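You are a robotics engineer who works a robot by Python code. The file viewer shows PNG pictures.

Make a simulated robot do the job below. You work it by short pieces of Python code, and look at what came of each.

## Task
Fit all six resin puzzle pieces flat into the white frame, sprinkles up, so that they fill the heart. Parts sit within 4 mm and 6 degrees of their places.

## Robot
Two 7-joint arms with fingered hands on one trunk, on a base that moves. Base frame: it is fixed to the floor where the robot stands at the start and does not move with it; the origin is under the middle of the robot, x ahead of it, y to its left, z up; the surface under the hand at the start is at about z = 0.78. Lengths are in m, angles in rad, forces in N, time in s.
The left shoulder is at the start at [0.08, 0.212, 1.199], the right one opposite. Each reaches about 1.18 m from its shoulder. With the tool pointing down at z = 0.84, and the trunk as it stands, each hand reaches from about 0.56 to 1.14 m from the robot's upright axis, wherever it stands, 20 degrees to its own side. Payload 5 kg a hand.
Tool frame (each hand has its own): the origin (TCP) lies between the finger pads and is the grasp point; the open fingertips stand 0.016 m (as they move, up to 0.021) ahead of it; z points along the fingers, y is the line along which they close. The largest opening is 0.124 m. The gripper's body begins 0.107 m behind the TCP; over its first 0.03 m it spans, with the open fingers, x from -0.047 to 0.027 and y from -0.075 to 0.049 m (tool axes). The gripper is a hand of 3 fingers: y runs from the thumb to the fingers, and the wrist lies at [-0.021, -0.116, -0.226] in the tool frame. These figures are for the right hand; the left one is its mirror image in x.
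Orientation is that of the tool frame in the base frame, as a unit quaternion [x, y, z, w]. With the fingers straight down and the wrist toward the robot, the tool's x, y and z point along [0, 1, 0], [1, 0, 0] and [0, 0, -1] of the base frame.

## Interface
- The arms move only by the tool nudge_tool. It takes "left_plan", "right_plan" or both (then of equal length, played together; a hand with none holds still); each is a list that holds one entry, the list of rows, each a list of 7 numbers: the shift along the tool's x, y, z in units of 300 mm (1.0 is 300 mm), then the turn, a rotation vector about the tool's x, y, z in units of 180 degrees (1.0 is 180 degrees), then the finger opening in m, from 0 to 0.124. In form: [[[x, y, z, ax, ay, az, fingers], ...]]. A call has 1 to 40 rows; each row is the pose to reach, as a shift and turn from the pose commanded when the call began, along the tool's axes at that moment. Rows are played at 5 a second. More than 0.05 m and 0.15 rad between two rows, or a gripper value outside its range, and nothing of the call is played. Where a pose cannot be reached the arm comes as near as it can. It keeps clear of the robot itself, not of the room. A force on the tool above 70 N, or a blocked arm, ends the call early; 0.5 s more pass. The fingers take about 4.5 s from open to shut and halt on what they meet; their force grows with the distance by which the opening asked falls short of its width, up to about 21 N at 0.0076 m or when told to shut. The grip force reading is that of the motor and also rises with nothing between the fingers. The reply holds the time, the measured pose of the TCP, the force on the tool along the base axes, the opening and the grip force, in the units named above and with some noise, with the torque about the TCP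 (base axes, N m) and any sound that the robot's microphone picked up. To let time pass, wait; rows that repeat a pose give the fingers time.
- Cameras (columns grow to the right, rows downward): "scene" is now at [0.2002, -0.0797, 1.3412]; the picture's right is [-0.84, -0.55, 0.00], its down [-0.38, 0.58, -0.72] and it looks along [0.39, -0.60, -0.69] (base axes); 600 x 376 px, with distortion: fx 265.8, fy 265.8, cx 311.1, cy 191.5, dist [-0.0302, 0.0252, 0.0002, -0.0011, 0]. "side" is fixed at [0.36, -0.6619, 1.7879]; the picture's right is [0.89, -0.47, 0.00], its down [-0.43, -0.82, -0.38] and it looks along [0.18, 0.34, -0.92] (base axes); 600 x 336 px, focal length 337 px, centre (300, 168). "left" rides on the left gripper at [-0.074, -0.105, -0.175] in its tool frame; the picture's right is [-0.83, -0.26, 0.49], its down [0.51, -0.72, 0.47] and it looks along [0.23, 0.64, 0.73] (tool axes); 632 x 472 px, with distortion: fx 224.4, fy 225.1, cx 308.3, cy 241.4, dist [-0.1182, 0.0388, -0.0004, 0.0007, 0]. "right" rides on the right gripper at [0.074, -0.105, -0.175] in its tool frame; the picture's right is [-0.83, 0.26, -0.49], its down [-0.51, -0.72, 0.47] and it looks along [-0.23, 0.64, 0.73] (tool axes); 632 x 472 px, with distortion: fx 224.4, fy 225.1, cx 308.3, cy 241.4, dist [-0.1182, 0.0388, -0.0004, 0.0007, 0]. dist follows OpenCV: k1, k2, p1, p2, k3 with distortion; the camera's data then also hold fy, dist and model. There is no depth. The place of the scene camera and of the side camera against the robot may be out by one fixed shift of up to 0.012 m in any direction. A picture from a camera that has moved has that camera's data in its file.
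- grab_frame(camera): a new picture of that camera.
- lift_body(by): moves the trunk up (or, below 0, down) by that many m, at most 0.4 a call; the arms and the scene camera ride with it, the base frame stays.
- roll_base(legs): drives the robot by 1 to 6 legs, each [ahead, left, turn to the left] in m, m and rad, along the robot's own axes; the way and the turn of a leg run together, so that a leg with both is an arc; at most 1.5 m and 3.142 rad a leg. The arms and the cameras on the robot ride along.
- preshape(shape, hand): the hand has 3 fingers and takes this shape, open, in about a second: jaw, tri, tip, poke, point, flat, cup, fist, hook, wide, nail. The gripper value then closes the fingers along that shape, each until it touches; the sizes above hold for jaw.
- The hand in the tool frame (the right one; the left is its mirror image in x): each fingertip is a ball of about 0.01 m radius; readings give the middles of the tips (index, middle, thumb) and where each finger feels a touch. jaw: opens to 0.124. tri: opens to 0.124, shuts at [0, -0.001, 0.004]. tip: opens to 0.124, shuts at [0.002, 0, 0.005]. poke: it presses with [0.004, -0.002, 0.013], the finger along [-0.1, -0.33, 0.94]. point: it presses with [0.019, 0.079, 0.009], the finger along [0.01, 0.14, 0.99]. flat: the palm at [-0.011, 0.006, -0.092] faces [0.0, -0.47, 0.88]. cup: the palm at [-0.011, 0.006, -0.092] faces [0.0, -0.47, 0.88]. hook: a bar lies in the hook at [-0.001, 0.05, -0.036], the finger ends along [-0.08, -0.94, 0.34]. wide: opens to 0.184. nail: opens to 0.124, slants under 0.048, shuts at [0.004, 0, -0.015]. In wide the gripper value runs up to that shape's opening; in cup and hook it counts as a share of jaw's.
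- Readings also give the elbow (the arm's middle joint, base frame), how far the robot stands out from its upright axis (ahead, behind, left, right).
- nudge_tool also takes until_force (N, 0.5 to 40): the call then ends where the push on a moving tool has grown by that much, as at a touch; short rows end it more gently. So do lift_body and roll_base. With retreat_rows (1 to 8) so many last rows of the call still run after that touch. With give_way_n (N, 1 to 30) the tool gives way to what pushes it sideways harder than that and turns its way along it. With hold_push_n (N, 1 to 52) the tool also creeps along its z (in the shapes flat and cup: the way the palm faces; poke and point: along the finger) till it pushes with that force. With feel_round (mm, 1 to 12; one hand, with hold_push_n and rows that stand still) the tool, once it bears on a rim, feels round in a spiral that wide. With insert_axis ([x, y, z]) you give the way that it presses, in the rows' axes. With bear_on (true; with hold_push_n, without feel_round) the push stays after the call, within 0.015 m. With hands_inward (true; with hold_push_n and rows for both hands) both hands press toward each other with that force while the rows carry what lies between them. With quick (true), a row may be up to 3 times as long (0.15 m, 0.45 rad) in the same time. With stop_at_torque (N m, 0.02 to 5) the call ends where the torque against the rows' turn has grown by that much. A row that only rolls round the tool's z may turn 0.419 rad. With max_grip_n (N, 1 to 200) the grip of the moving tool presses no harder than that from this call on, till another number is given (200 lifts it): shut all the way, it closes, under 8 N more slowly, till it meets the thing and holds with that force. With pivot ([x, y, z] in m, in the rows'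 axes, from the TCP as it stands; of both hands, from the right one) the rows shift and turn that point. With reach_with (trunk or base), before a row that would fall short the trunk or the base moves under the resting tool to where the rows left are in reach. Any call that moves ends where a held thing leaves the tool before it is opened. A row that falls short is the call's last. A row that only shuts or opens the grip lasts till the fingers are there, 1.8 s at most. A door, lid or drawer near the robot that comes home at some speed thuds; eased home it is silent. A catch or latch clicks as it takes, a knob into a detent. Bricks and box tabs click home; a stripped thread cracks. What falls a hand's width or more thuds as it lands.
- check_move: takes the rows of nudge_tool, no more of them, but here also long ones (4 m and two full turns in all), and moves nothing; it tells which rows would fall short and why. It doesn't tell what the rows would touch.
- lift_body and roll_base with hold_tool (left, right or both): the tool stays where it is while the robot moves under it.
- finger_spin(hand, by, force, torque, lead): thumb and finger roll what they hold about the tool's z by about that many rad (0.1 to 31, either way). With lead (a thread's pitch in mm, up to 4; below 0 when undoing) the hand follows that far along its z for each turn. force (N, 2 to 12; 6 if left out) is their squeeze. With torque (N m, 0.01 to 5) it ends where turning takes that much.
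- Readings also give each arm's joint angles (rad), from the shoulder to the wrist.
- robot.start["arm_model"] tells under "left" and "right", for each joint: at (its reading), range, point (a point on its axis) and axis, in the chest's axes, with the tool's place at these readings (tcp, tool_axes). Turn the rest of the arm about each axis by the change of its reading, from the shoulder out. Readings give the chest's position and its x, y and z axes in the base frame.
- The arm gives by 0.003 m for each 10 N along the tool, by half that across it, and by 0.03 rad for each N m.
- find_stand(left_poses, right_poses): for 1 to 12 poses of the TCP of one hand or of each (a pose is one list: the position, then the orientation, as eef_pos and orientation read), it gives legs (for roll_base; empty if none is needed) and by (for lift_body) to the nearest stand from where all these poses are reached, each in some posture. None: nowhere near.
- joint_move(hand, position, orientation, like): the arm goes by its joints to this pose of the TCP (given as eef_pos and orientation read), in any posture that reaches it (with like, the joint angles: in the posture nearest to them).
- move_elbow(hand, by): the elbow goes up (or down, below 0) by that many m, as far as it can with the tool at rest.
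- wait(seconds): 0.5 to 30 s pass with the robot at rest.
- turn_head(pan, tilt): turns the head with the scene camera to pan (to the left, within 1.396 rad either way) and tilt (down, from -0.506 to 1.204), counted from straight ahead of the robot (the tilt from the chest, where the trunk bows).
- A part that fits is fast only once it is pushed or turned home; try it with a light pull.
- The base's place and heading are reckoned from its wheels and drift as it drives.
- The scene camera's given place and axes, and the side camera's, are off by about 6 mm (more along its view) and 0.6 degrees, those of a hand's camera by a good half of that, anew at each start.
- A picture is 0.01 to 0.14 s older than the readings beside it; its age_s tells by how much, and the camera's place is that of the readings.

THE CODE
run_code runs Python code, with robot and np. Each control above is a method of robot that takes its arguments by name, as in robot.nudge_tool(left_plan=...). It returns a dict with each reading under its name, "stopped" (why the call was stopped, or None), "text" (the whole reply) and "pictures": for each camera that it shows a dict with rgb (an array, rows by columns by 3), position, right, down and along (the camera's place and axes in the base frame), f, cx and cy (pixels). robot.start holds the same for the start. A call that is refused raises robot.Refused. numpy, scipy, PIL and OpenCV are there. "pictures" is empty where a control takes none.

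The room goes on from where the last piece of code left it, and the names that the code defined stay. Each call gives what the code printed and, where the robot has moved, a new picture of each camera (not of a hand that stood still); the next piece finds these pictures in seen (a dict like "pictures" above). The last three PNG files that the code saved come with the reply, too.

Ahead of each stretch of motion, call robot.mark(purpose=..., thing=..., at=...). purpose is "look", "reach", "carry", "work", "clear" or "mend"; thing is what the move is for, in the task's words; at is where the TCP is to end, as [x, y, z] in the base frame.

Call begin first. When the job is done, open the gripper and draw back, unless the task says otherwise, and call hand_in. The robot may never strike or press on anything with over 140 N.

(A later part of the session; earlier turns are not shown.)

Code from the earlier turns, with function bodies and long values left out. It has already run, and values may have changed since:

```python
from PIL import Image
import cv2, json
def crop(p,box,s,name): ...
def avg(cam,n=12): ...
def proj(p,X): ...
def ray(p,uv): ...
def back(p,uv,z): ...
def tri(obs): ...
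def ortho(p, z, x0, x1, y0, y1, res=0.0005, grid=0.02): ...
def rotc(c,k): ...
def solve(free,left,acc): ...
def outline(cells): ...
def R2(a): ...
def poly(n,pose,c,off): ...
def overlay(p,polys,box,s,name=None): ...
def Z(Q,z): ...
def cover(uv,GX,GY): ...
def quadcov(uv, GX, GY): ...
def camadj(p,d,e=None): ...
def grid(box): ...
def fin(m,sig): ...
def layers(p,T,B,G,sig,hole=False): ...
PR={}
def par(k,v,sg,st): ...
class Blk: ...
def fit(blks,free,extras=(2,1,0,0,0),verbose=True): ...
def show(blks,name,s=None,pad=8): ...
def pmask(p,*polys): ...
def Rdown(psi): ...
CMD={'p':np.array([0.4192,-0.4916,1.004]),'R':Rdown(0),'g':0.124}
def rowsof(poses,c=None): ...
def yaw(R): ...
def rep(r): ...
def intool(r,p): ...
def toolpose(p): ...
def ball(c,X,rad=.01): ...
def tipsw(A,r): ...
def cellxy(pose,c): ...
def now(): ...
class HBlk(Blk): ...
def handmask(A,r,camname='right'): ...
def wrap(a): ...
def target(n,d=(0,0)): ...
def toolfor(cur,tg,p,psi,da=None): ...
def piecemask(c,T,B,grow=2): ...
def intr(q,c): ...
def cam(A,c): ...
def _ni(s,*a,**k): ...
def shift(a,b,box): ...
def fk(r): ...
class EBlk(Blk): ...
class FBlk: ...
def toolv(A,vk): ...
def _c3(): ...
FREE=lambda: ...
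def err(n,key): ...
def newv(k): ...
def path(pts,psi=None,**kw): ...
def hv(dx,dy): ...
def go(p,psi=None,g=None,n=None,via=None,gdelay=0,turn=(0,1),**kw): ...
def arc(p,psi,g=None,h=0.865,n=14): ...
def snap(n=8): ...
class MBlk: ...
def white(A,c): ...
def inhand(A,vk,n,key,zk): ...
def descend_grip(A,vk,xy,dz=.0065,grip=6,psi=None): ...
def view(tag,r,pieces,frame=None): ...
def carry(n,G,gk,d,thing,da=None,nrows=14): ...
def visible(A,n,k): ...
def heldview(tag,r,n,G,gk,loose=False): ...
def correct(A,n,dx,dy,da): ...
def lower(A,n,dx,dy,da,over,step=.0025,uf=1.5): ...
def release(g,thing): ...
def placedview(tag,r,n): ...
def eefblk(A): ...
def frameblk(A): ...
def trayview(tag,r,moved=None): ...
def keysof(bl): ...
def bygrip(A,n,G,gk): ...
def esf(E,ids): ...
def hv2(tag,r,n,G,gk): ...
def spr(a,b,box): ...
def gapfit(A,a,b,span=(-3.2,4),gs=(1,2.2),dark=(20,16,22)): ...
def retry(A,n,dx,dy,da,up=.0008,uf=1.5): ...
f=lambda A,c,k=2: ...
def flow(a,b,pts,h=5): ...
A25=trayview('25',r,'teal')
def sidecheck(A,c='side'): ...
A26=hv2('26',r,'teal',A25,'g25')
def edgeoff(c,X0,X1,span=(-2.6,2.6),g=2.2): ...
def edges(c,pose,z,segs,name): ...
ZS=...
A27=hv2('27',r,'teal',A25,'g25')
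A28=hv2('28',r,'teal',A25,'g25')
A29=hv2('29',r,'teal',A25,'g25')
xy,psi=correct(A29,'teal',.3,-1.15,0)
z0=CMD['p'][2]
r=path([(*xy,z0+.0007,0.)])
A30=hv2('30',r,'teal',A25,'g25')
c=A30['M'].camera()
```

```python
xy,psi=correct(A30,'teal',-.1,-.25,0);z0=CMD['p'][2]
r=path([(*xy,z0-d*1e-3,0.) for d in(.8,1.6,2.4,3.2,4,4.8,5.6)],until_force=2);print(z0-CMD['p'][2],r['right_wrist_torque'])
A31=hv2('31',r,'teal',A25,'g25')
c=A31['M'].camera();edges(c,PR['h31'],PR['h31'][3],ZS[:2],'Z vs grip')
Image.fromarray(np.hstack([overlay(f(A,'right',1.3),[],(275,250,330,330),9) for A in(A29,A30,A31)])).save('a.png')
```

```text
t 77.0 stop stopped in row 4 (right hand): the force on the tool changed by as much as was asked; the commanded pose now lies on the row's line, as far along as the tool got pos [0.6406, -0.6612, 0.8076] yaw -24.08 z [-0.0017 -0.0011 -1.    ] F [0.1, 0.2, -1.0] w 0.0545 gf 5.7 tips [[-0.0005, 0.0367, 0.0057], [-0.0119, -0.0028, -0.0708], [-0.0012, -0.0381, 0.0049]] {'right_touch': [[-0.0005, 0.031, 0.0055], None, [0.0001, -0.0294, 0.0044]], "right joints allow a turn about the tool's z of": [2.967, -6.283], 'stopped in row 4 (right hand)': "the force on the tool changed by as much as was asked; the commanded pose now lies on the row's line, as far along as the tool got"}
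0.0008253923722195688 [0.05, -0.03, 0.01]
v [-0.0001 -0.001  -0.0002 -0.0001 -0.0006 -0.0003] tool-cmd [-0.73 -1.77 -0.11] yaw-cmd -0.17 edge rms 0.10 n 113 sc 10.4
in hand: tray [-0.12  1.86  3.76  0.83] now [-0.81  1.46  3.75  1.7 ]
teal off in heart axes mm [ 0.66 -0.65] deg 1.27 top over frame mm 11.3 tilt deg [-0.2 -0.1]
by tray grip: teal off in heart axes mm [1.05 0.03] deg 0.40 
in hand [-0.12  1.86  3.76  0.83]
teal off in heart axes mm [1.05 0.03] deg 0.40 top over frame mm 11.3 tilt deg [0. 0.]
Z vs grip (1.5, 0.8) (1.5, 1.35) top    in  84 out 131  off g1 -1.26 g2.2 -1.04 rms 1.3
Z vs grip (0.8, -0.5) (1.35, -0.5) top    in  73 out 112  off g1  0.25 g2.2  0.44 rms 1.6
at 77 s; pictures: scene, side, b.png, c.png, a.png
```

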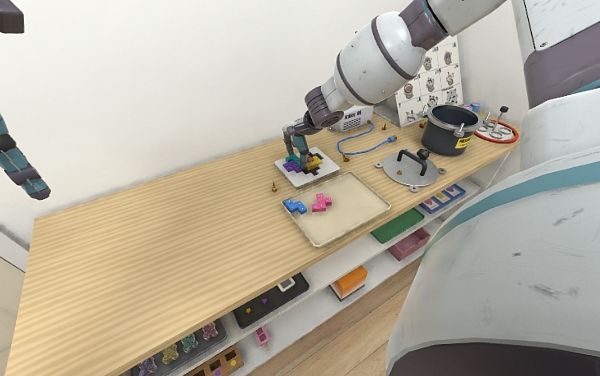

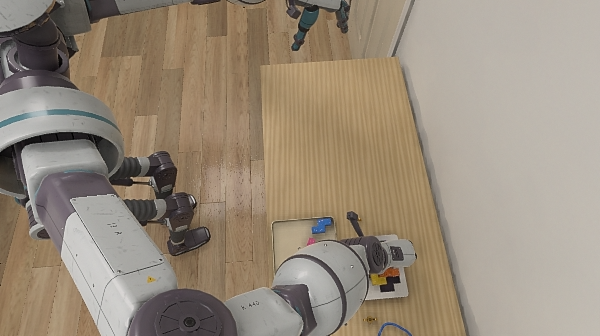

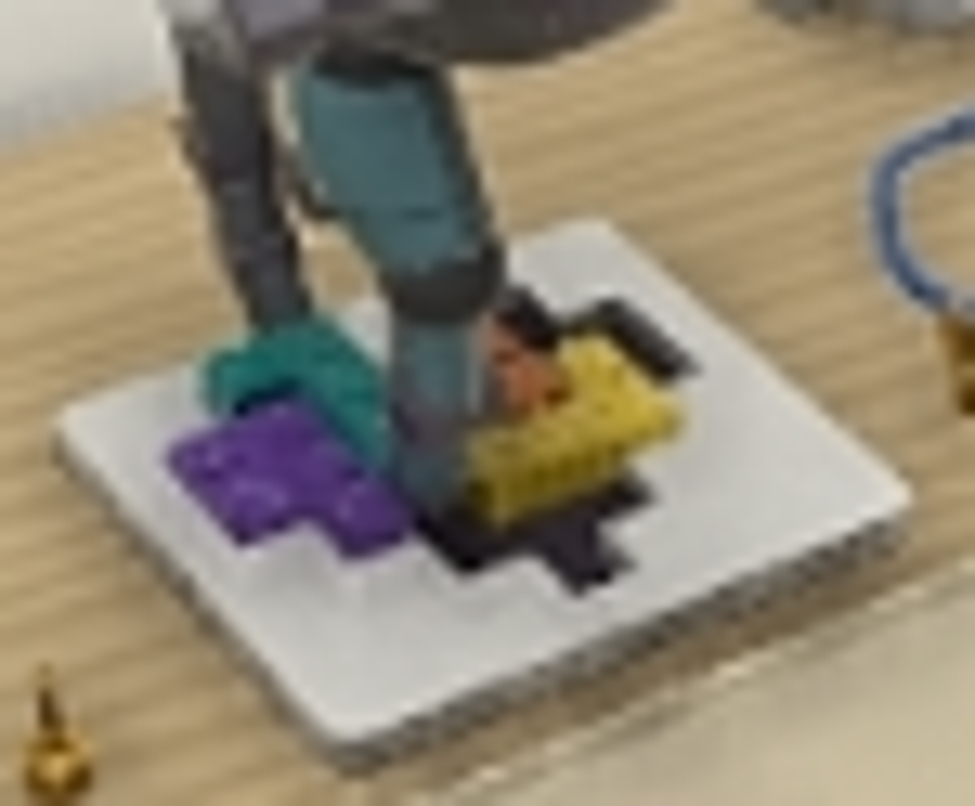

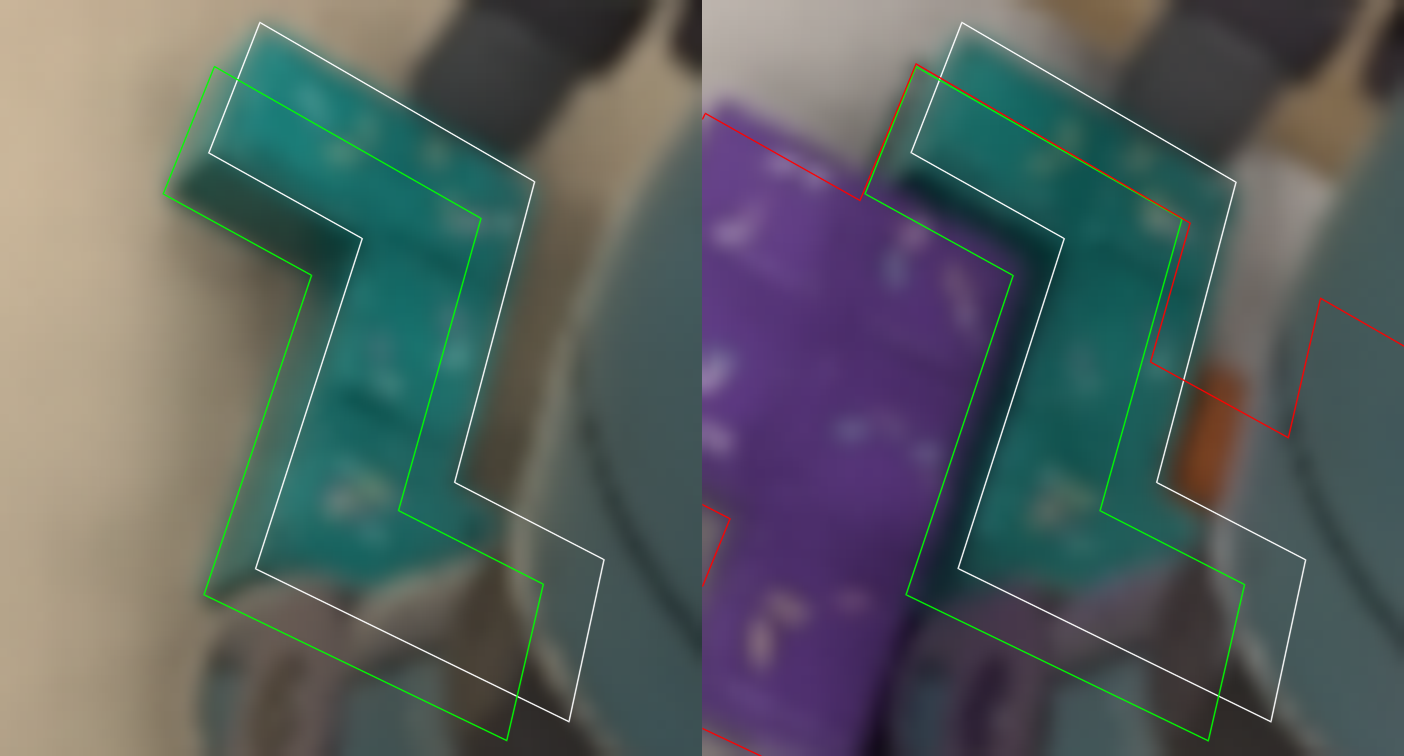

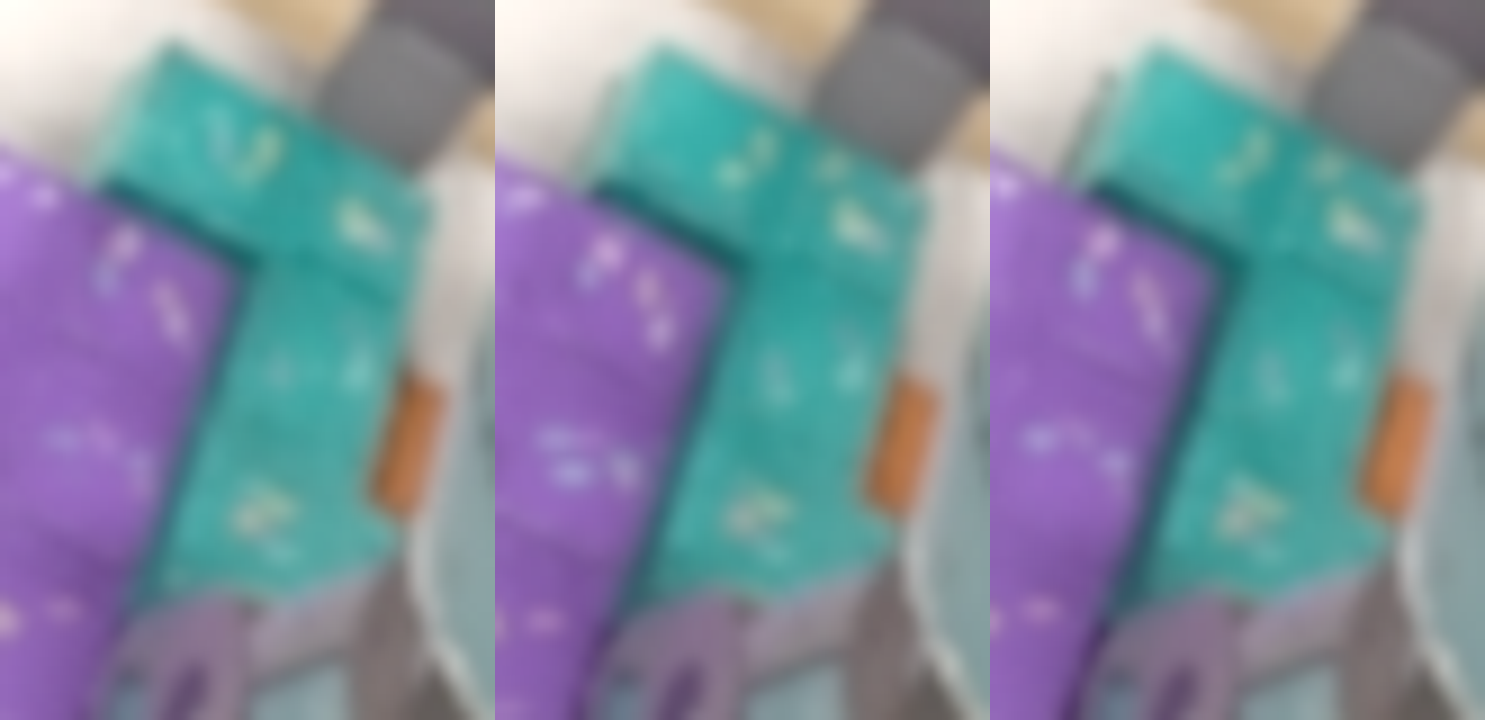

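```python
p=CMD['p'].copy();robot.mark(purpose='clear',thing='teal Z puzzle piece',at=[float(p[0]),float(p[1]),0.83])
q=p[:2]+hv(0,.5)
r=path([(*q,p[2],0.),(*q,p[2],0.065)])
A32=placedview('32',r,'teal')
Image.fromarray(np.hstack([overlay(f(A,'right',1.3),[],(262,245,335,335),9) for A in(A31,A32)])).save('c.png')
```

```text
t 78.7 stop None pos [0.642, -0.6618, 0.8074] yaw -24.08 z [-0.0028  0.0006 -1.    ] F [-0.2, 0.5, -0.2] w 0.0648 gf 0.1 tips [[0.0, 0.0418, 0.0052], [-0.0118, -0.004, -0.0604], [-0.0012, -0.0433, 0.0041]] {"right joints allow a turn about the tool's z of": [2.967, -6.283]}
v [-0.0012 -0.0009 -0.0004 -0.0001  0.0008 -0.0018] tool-cmd [-0.17 -1.74 -0.12] edge rms 0.11 n 114 sc 12.0
teal off in heart axes mm [ 0.9  -0.13] deg 0.82
at 79 s; pictures: scene, right, side, a.png, b.png, c.png
```

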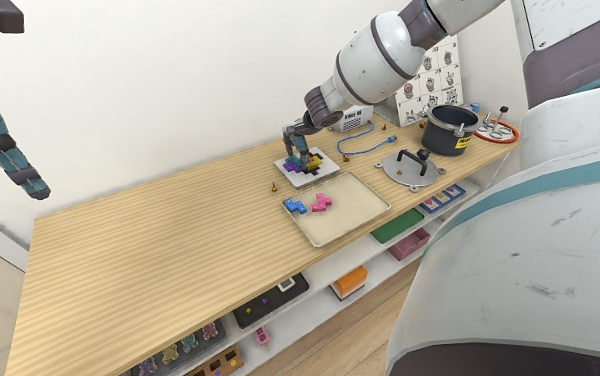

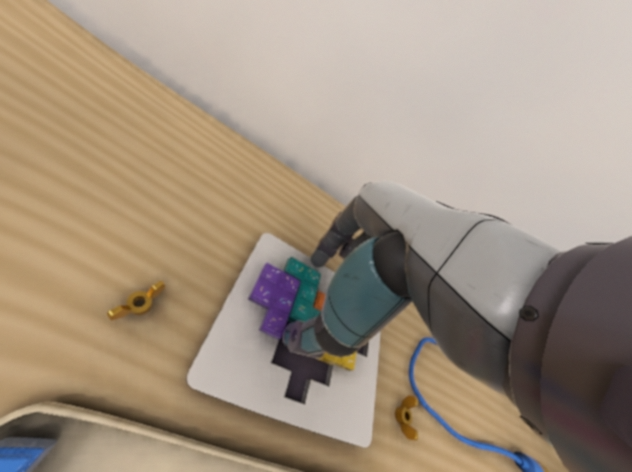

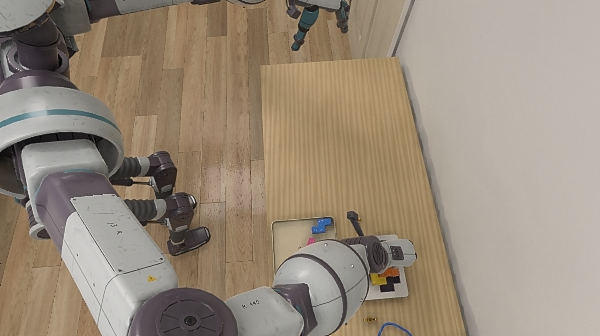

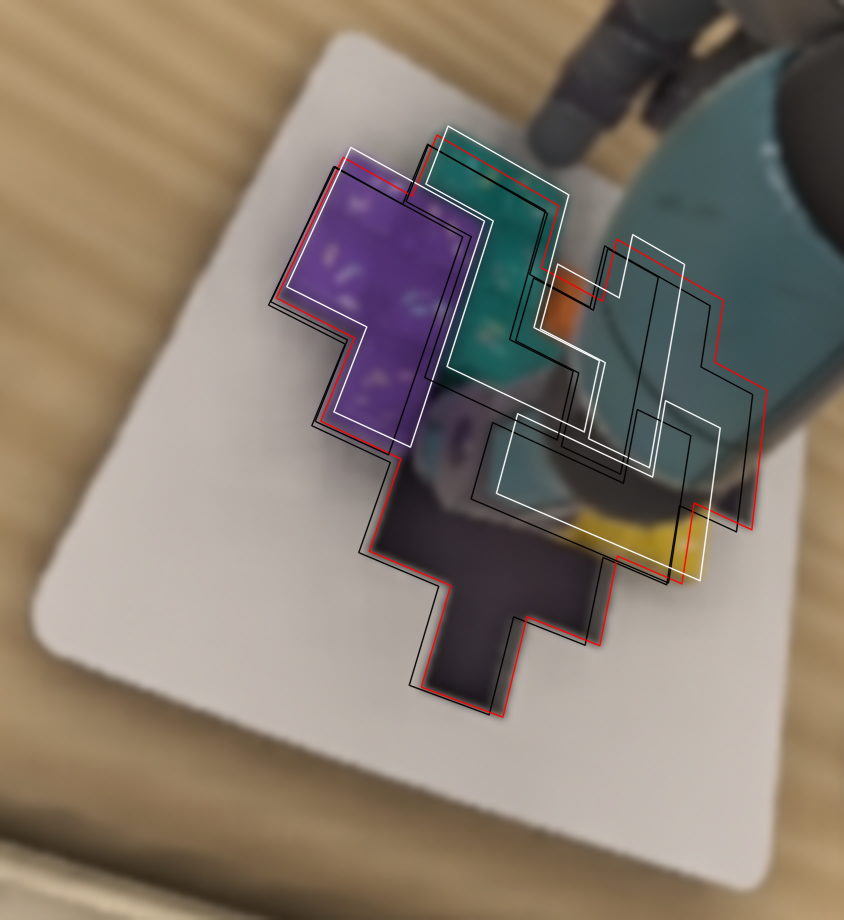

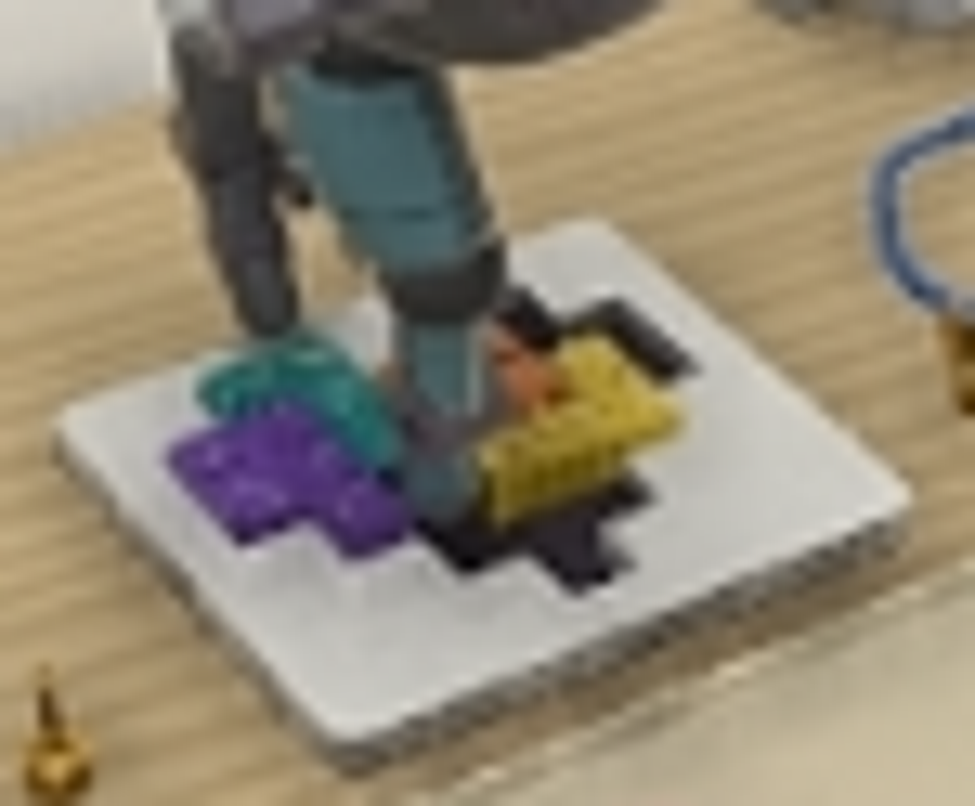

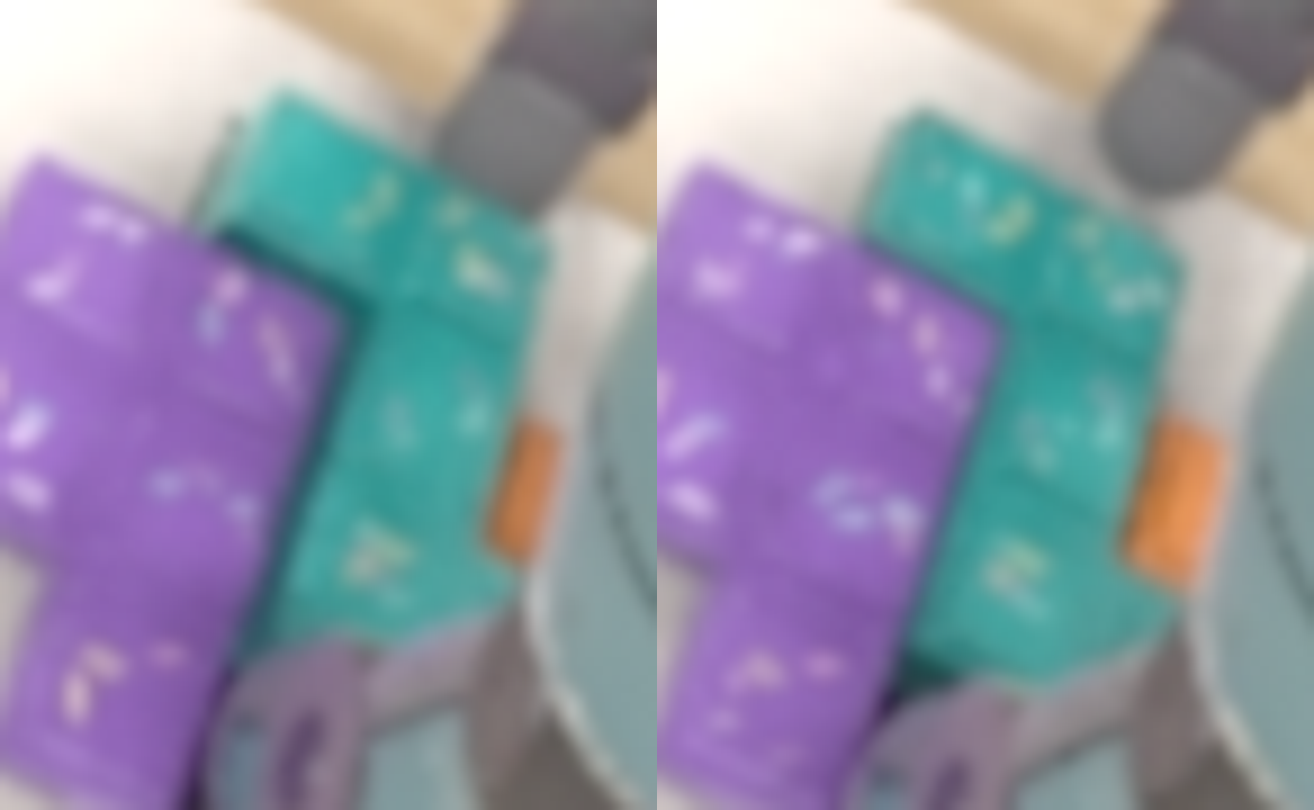

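```python
xy=cellxy(PR['blue'],(-0.5,-0.13));psi=PR['blue'][2]
robot.mark(purpose='reach',thing='blue S puzzle piece',at=[*map(float,xy),0.804])
r=arc([*xy,0.819],psi,0.046,h=.855,n=12)
A33=trayview('33',r)
c=A33['B'][0].camera();p,R=toolv(A33,'v33');tp=np.array(r['right_fingertips'])[[0,2]]@R.T+p
im=ortho(c,0.794,0.46,0.58,-0.56,-0.45,0.000125,0.02)
for X in tp:cv2.circle(im,(int((X[0]-.46)/.000125),int((-.45-X[1])/.000125)),80,(0,255,0),1)
Q=poly('blue',PR['blue'],.02,-.0003);cv2.polylines(im,[np.c_[(Q[:,0]-.46)/.000125,(-.45-Q[:,1])/.000125].astype(np.int32)],True,(255,255,255),1)
Image.fromarray(im).save('a.png');crop(A33['scene'],(265,130,345,225),10,'b.png');crop(A33['side'],(340,228,416,308),12,'c.png')
```

```text
t 81.5 stop None pos [0.5125, -0.5023, 0.8191] yaw -22.59 z [ 0.0061  0.0017 -1.    ] F [0.6, -0.2, 0.4] w 0.0473 gf 0.0 tips [[0.0008, 0.0329, 0.0042], [-0.0139, -0.0046, -0.0567], [-0.0004, -0.0345, 0.0024]] {"right joints allow a turn about the tool's z of": [1.745, -6.283]}
['blue'] [5.9, 0.0, 0.8] v [-0.0006 -0.0006 -0.0006  0.0004  0.0006  0.0007] tool-cmd [ 0.23 -0.74 -0.19]
at 82 s; pictures: scene, right, side, a.png, b.png, c.png
```

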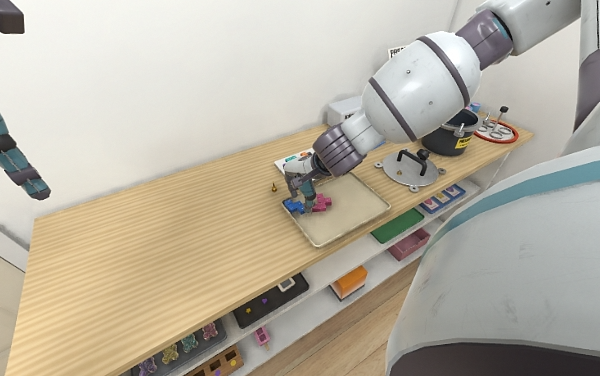

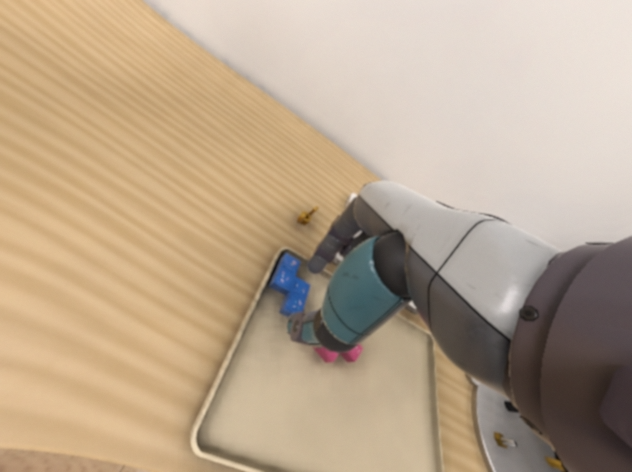

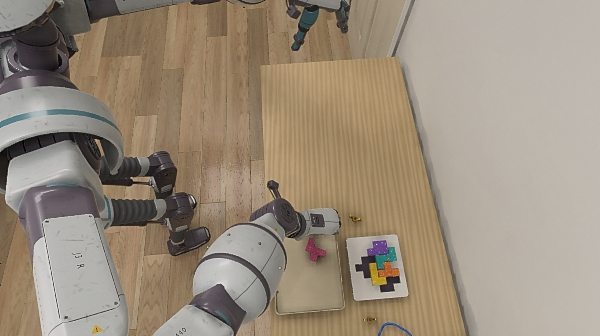

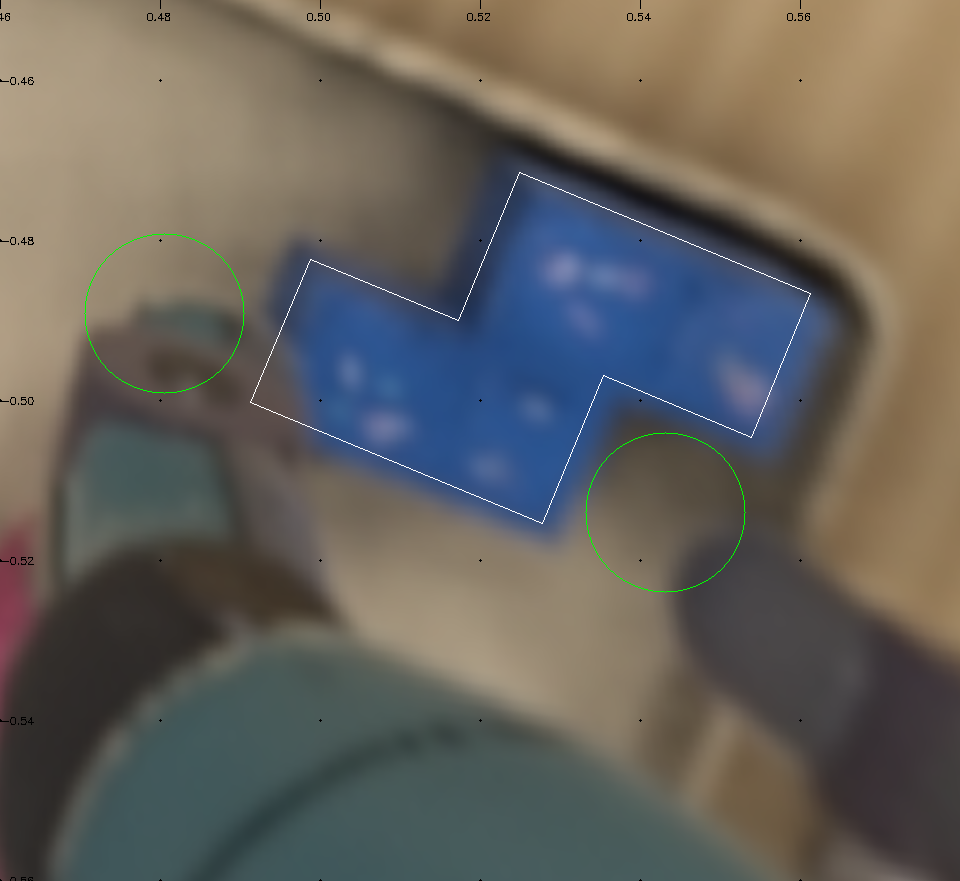

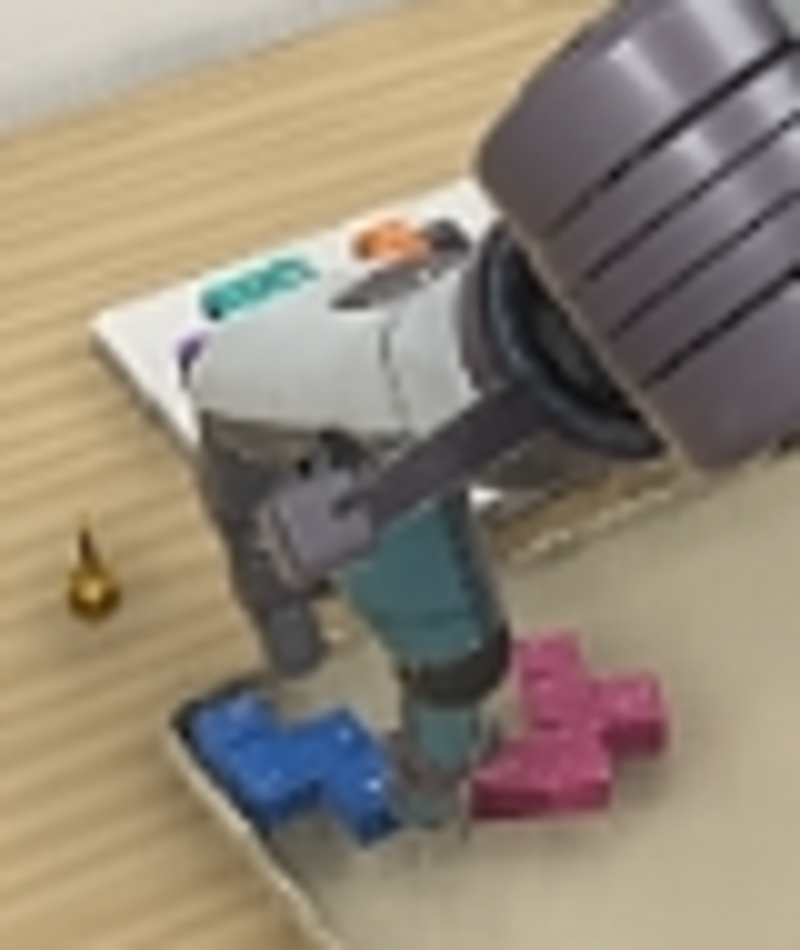

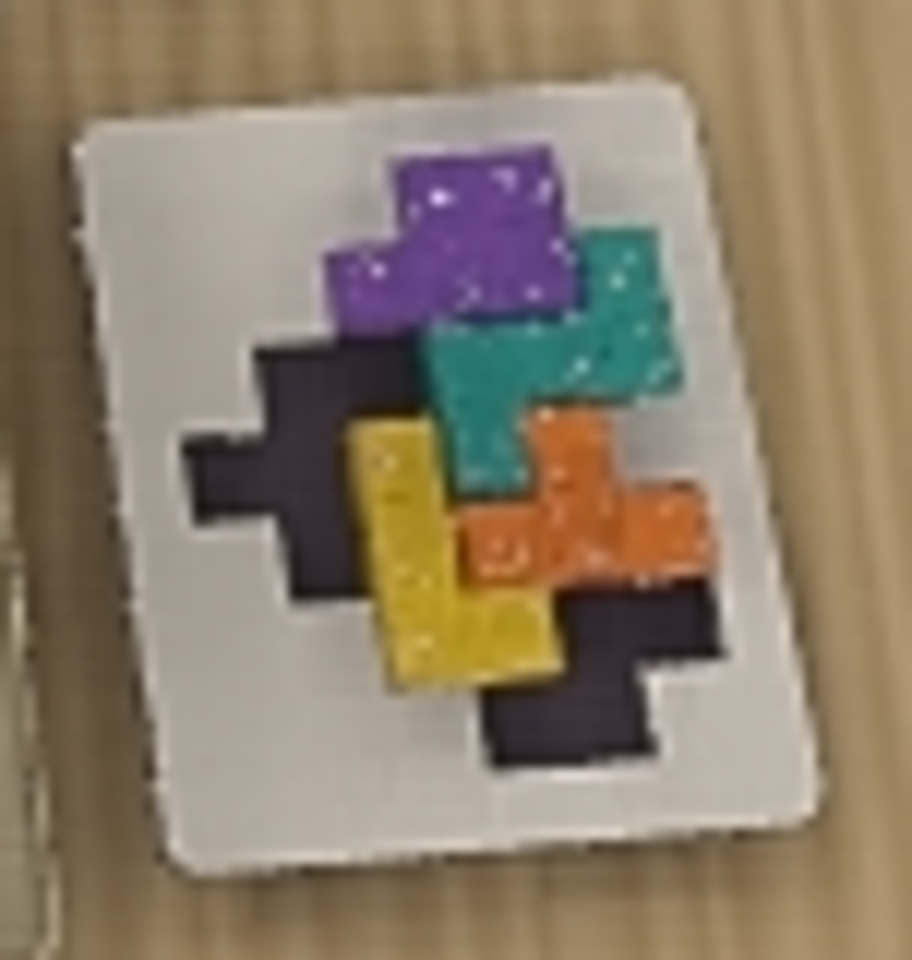

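```python
sidecheck(A33)
r=descend_grip(A33,'v33',cellxy(PR['blue'],(-0.5,-0.11)),dz=.0047,grip=8)
A34=trayview('34',r,'blue');print(toolpose(A34['right'])[0],toolv(A34,'v34')[0])
```

```text
side orange off in heart axes mm [ 0.98 -0.39] deg -0.21 
side yellow off in heart axes mm [ 0.6  -0.37] deg 0.54 
side purple off in heart axes mm [0.   1.07] deg 1.09 
side teal off in heart axes mm [0.52 1.05] deg -0.22 
t 82.8 stop None pos [0.5105, -0.5017, 0.804] yaw -22.59 z [ 0.0033  0.0022 -1.    ] F [-0.3, 0.1, -0.5] w 0.0473 gf 0.0 tips [[0.0008, 0.0329, 0.0042], [-0.0139, -0.0046, -0.0567], [-0.0004, -0.0345, 0.0024]] {"right joints allow a turn about the tool's z of": [1.745, -6.283]}
t 84.3 stop None pos [0.5098, -0.5007, 0.8036] yaw -22.59 z [ 0.0033  0.0022 -1.    ] F [-0.4, 0.0, 0.4] w 0.0382 gf 8.5 tips [[0.0004, 0.0263, 0.005], [-0.0126, -0.0056, -0.064], [0.0004, -0.0274, 0.0037]] {'left_mean force': [0.12, 0.06, 0.0], 'right_mean force': [-0.12, -0.11, -0.02], 'right_touch': [[0.001, 0.0203, 0.0045], None, [0.0015, -0.0182, 0.0043]], "right joints allow a turn about the tool's z of": [1.745, -6.283]}
['blue'] [5.5, 0.0, 0.9] v [-0.0005  0.0007  0.0005  0.0007  0.0013  0.0003] tool-cmd [-1.87 -0.61 -0.79]
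[ 0.5212 -0.5027 -0.3789] in hand [12.48 10.62  4.18  0.91]
[ 0.51099173 -0.5016364   0.80258934] [ 0.51032864 -0.50083887  0.80295163]
at 84 s; pictures: scene, right, side, a.png
```

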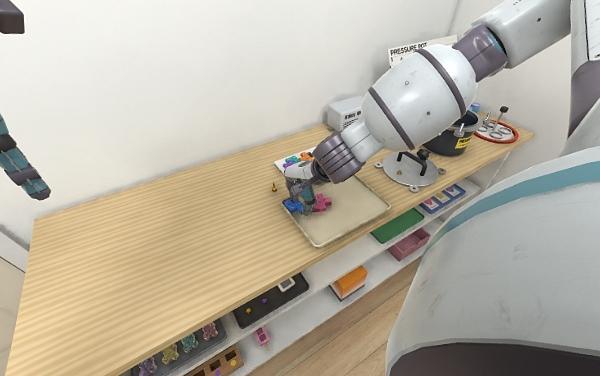

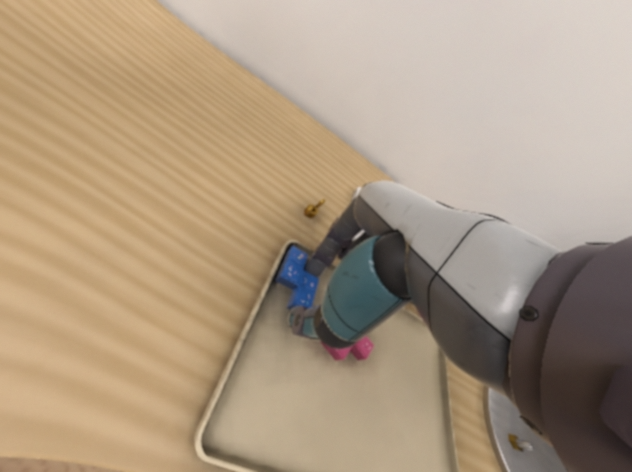

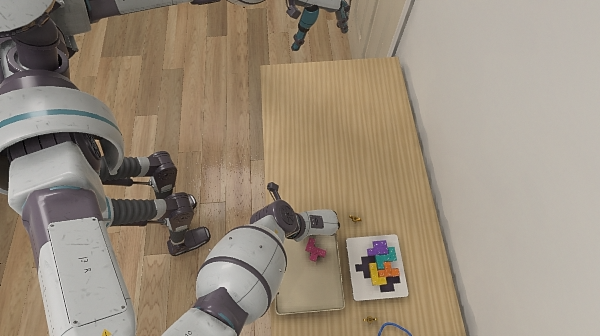

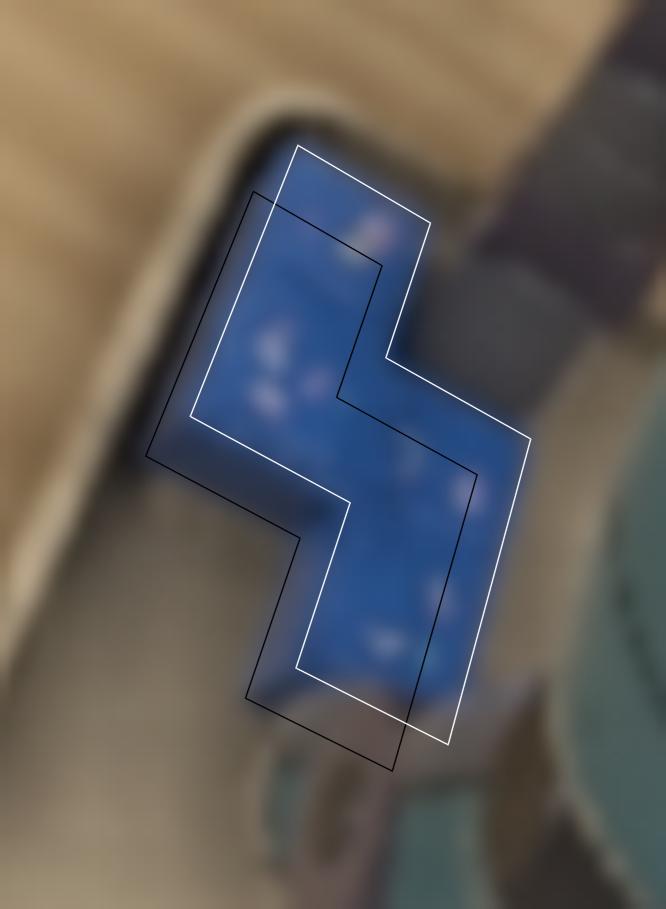

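```python
r=carry('blue',A34,'g34',(1.2,-1.6),'blue S puzzle piece',nrows=13)
A35=hv2('35',r,'blue',A34,'g34')
SS_=[((1.5,.75),(1.5,1.35),0),((-.9,-.5),(-.3,-.5),0),((-.3,-.5),(.35,-.5),0),((1.2,1.5),(.45,1.5),1),((.45,1.5),(-.35,1.5),1),((-.5,1.35),(-.5,.7),1),((-.65,.5),(-1.35,.5),1)]
edges(A35['M'].camera(),PR['h35'],PR['h35'][3],SS_,'S vs grip');edges(A34['B'][0].camera(),PR['g34'],PR['zp'][0],SS_,'S tray')
Image.fromarray(overlay(f(A35,'right',1.2),[],(180,200,340,345),7)).save('b.png')
```

```text
t 87.6 stop None pos [0.598, -0.7374, 0.82] yaw -24.65 z [ 0.0017  0.0011 -1.    ] F [-0.3, 0.3, -1.0] w 0.0367 gf 8.0 tips [[0.0004, 0.0263, 0.005], [-0.0125, -0.0033, -0.0705], [0.0004, -0.0274, 0.0037]] {'right_touch': [[0.0014, 0.0206, 0.0051], None, [0.0003, -0.0194, 0.0041]], "right joints allow a turn about the tool's z of": [3.142, -6.283]}
v [-0.0001  0.0004  0.001   0.0016  0.0012 -0.0006] tool-cmd [-0.45 -1.09  0.56] yaw-cmd -0.08 edge rms 0.12 n 118 sc 15.9
in hand: tray [12.48 10.62  4.18  0.91] now [12.3   9.47  4.18  1.66]
blue off in heart axes mm [ 0.06 -2.95] deg 0.78 top over frame mm 23.4 tilt deg [0.1 0.2]
by tray grip: blue off in heart axes mm [ 1.21 -2.78] deg 0.03 
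in hand [12.48 10.62  4.18  0.91]
blue off in heart axes mm [ 1.21 -2.78] deg 0.03 top over frame mm 23.4 tilt deg [0. 0.]
S vs grip (1.5, 0.75) (1.5, 1.35) top    in  88 out 135  off g1 -1.38 g2.2 -1.17 rms 1.3
S vs grip (-0.9, -0.5) (-0.3, -0.5) top    in  68 out  97  off g1 -0.94 g2.2 -0.79 rms 1.8
S vs grip (-0.3, -0.5) (0.35, -0.5) top    in  64 out  99  off g1 -1.15 g2.2 -0.94 rms 3.4
S vs grip (1.2, 1.5) (0.45, 1.5) bottom in  96 out  26  off g1 -0.19 g2.2 -0.61 rms 8.4
S vs grip (0.45, 1.5) (-0.35, 1.5) bottom in  82 out  22  off g1 -0.06 g2.2 -0.56 rms 4.7
S vs grip (-0.5, 1.35) (-0.5, 0.7) bottom in  56 out  26  off g1  0.32 g2.2 -0.01 rms 2.4
S vs grip (-0.65, 0.5) (-1.35, 0.5) bottom in  78 out  11  off g1  0.27 g2.2 -0.37 rms 3.0
S tray (1.5, 0.75) (1.5, 1.35) top    in  88 out  64  off g1  0.12 g2.2 -0.06 rms 2.4
S tray (-0.9, -0.5) (-0.3, -0.5) top    in  72 out  98  off g1 -0.39 g2.2 -0.26 rms 0.9
S tray (-0.3, -0.5) (0.35, -0.5) top    in  71 out 101  off g1 -0.28 g2.2 -0.13 rms 1.1
S tray (1.2, 1.5) (0.45, 1.5) bottom in  84 out  42  off g1 -0.98 g2.2 -1.28 rms 9.0
S tray (0.45, 1.5) (-0.35, 1.5) bottom in  74 out  36  off g1 -0.43 g2.2 -0.72 rms 5.1
S tray (-0.5, 1.35) (-0.5, 0.7) bottom in  51 out  80  off g1  0.10 g2.2  0.29 rms 2.0
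S tray (-0.65, 0.5) (-1.35, 0.5) bottom in  80 out  84  off g1 -0.75 g2.2 -0.70 rms 1.3
at 88 s; pictures: scene, right, side, a.png, c.png, b.png
```

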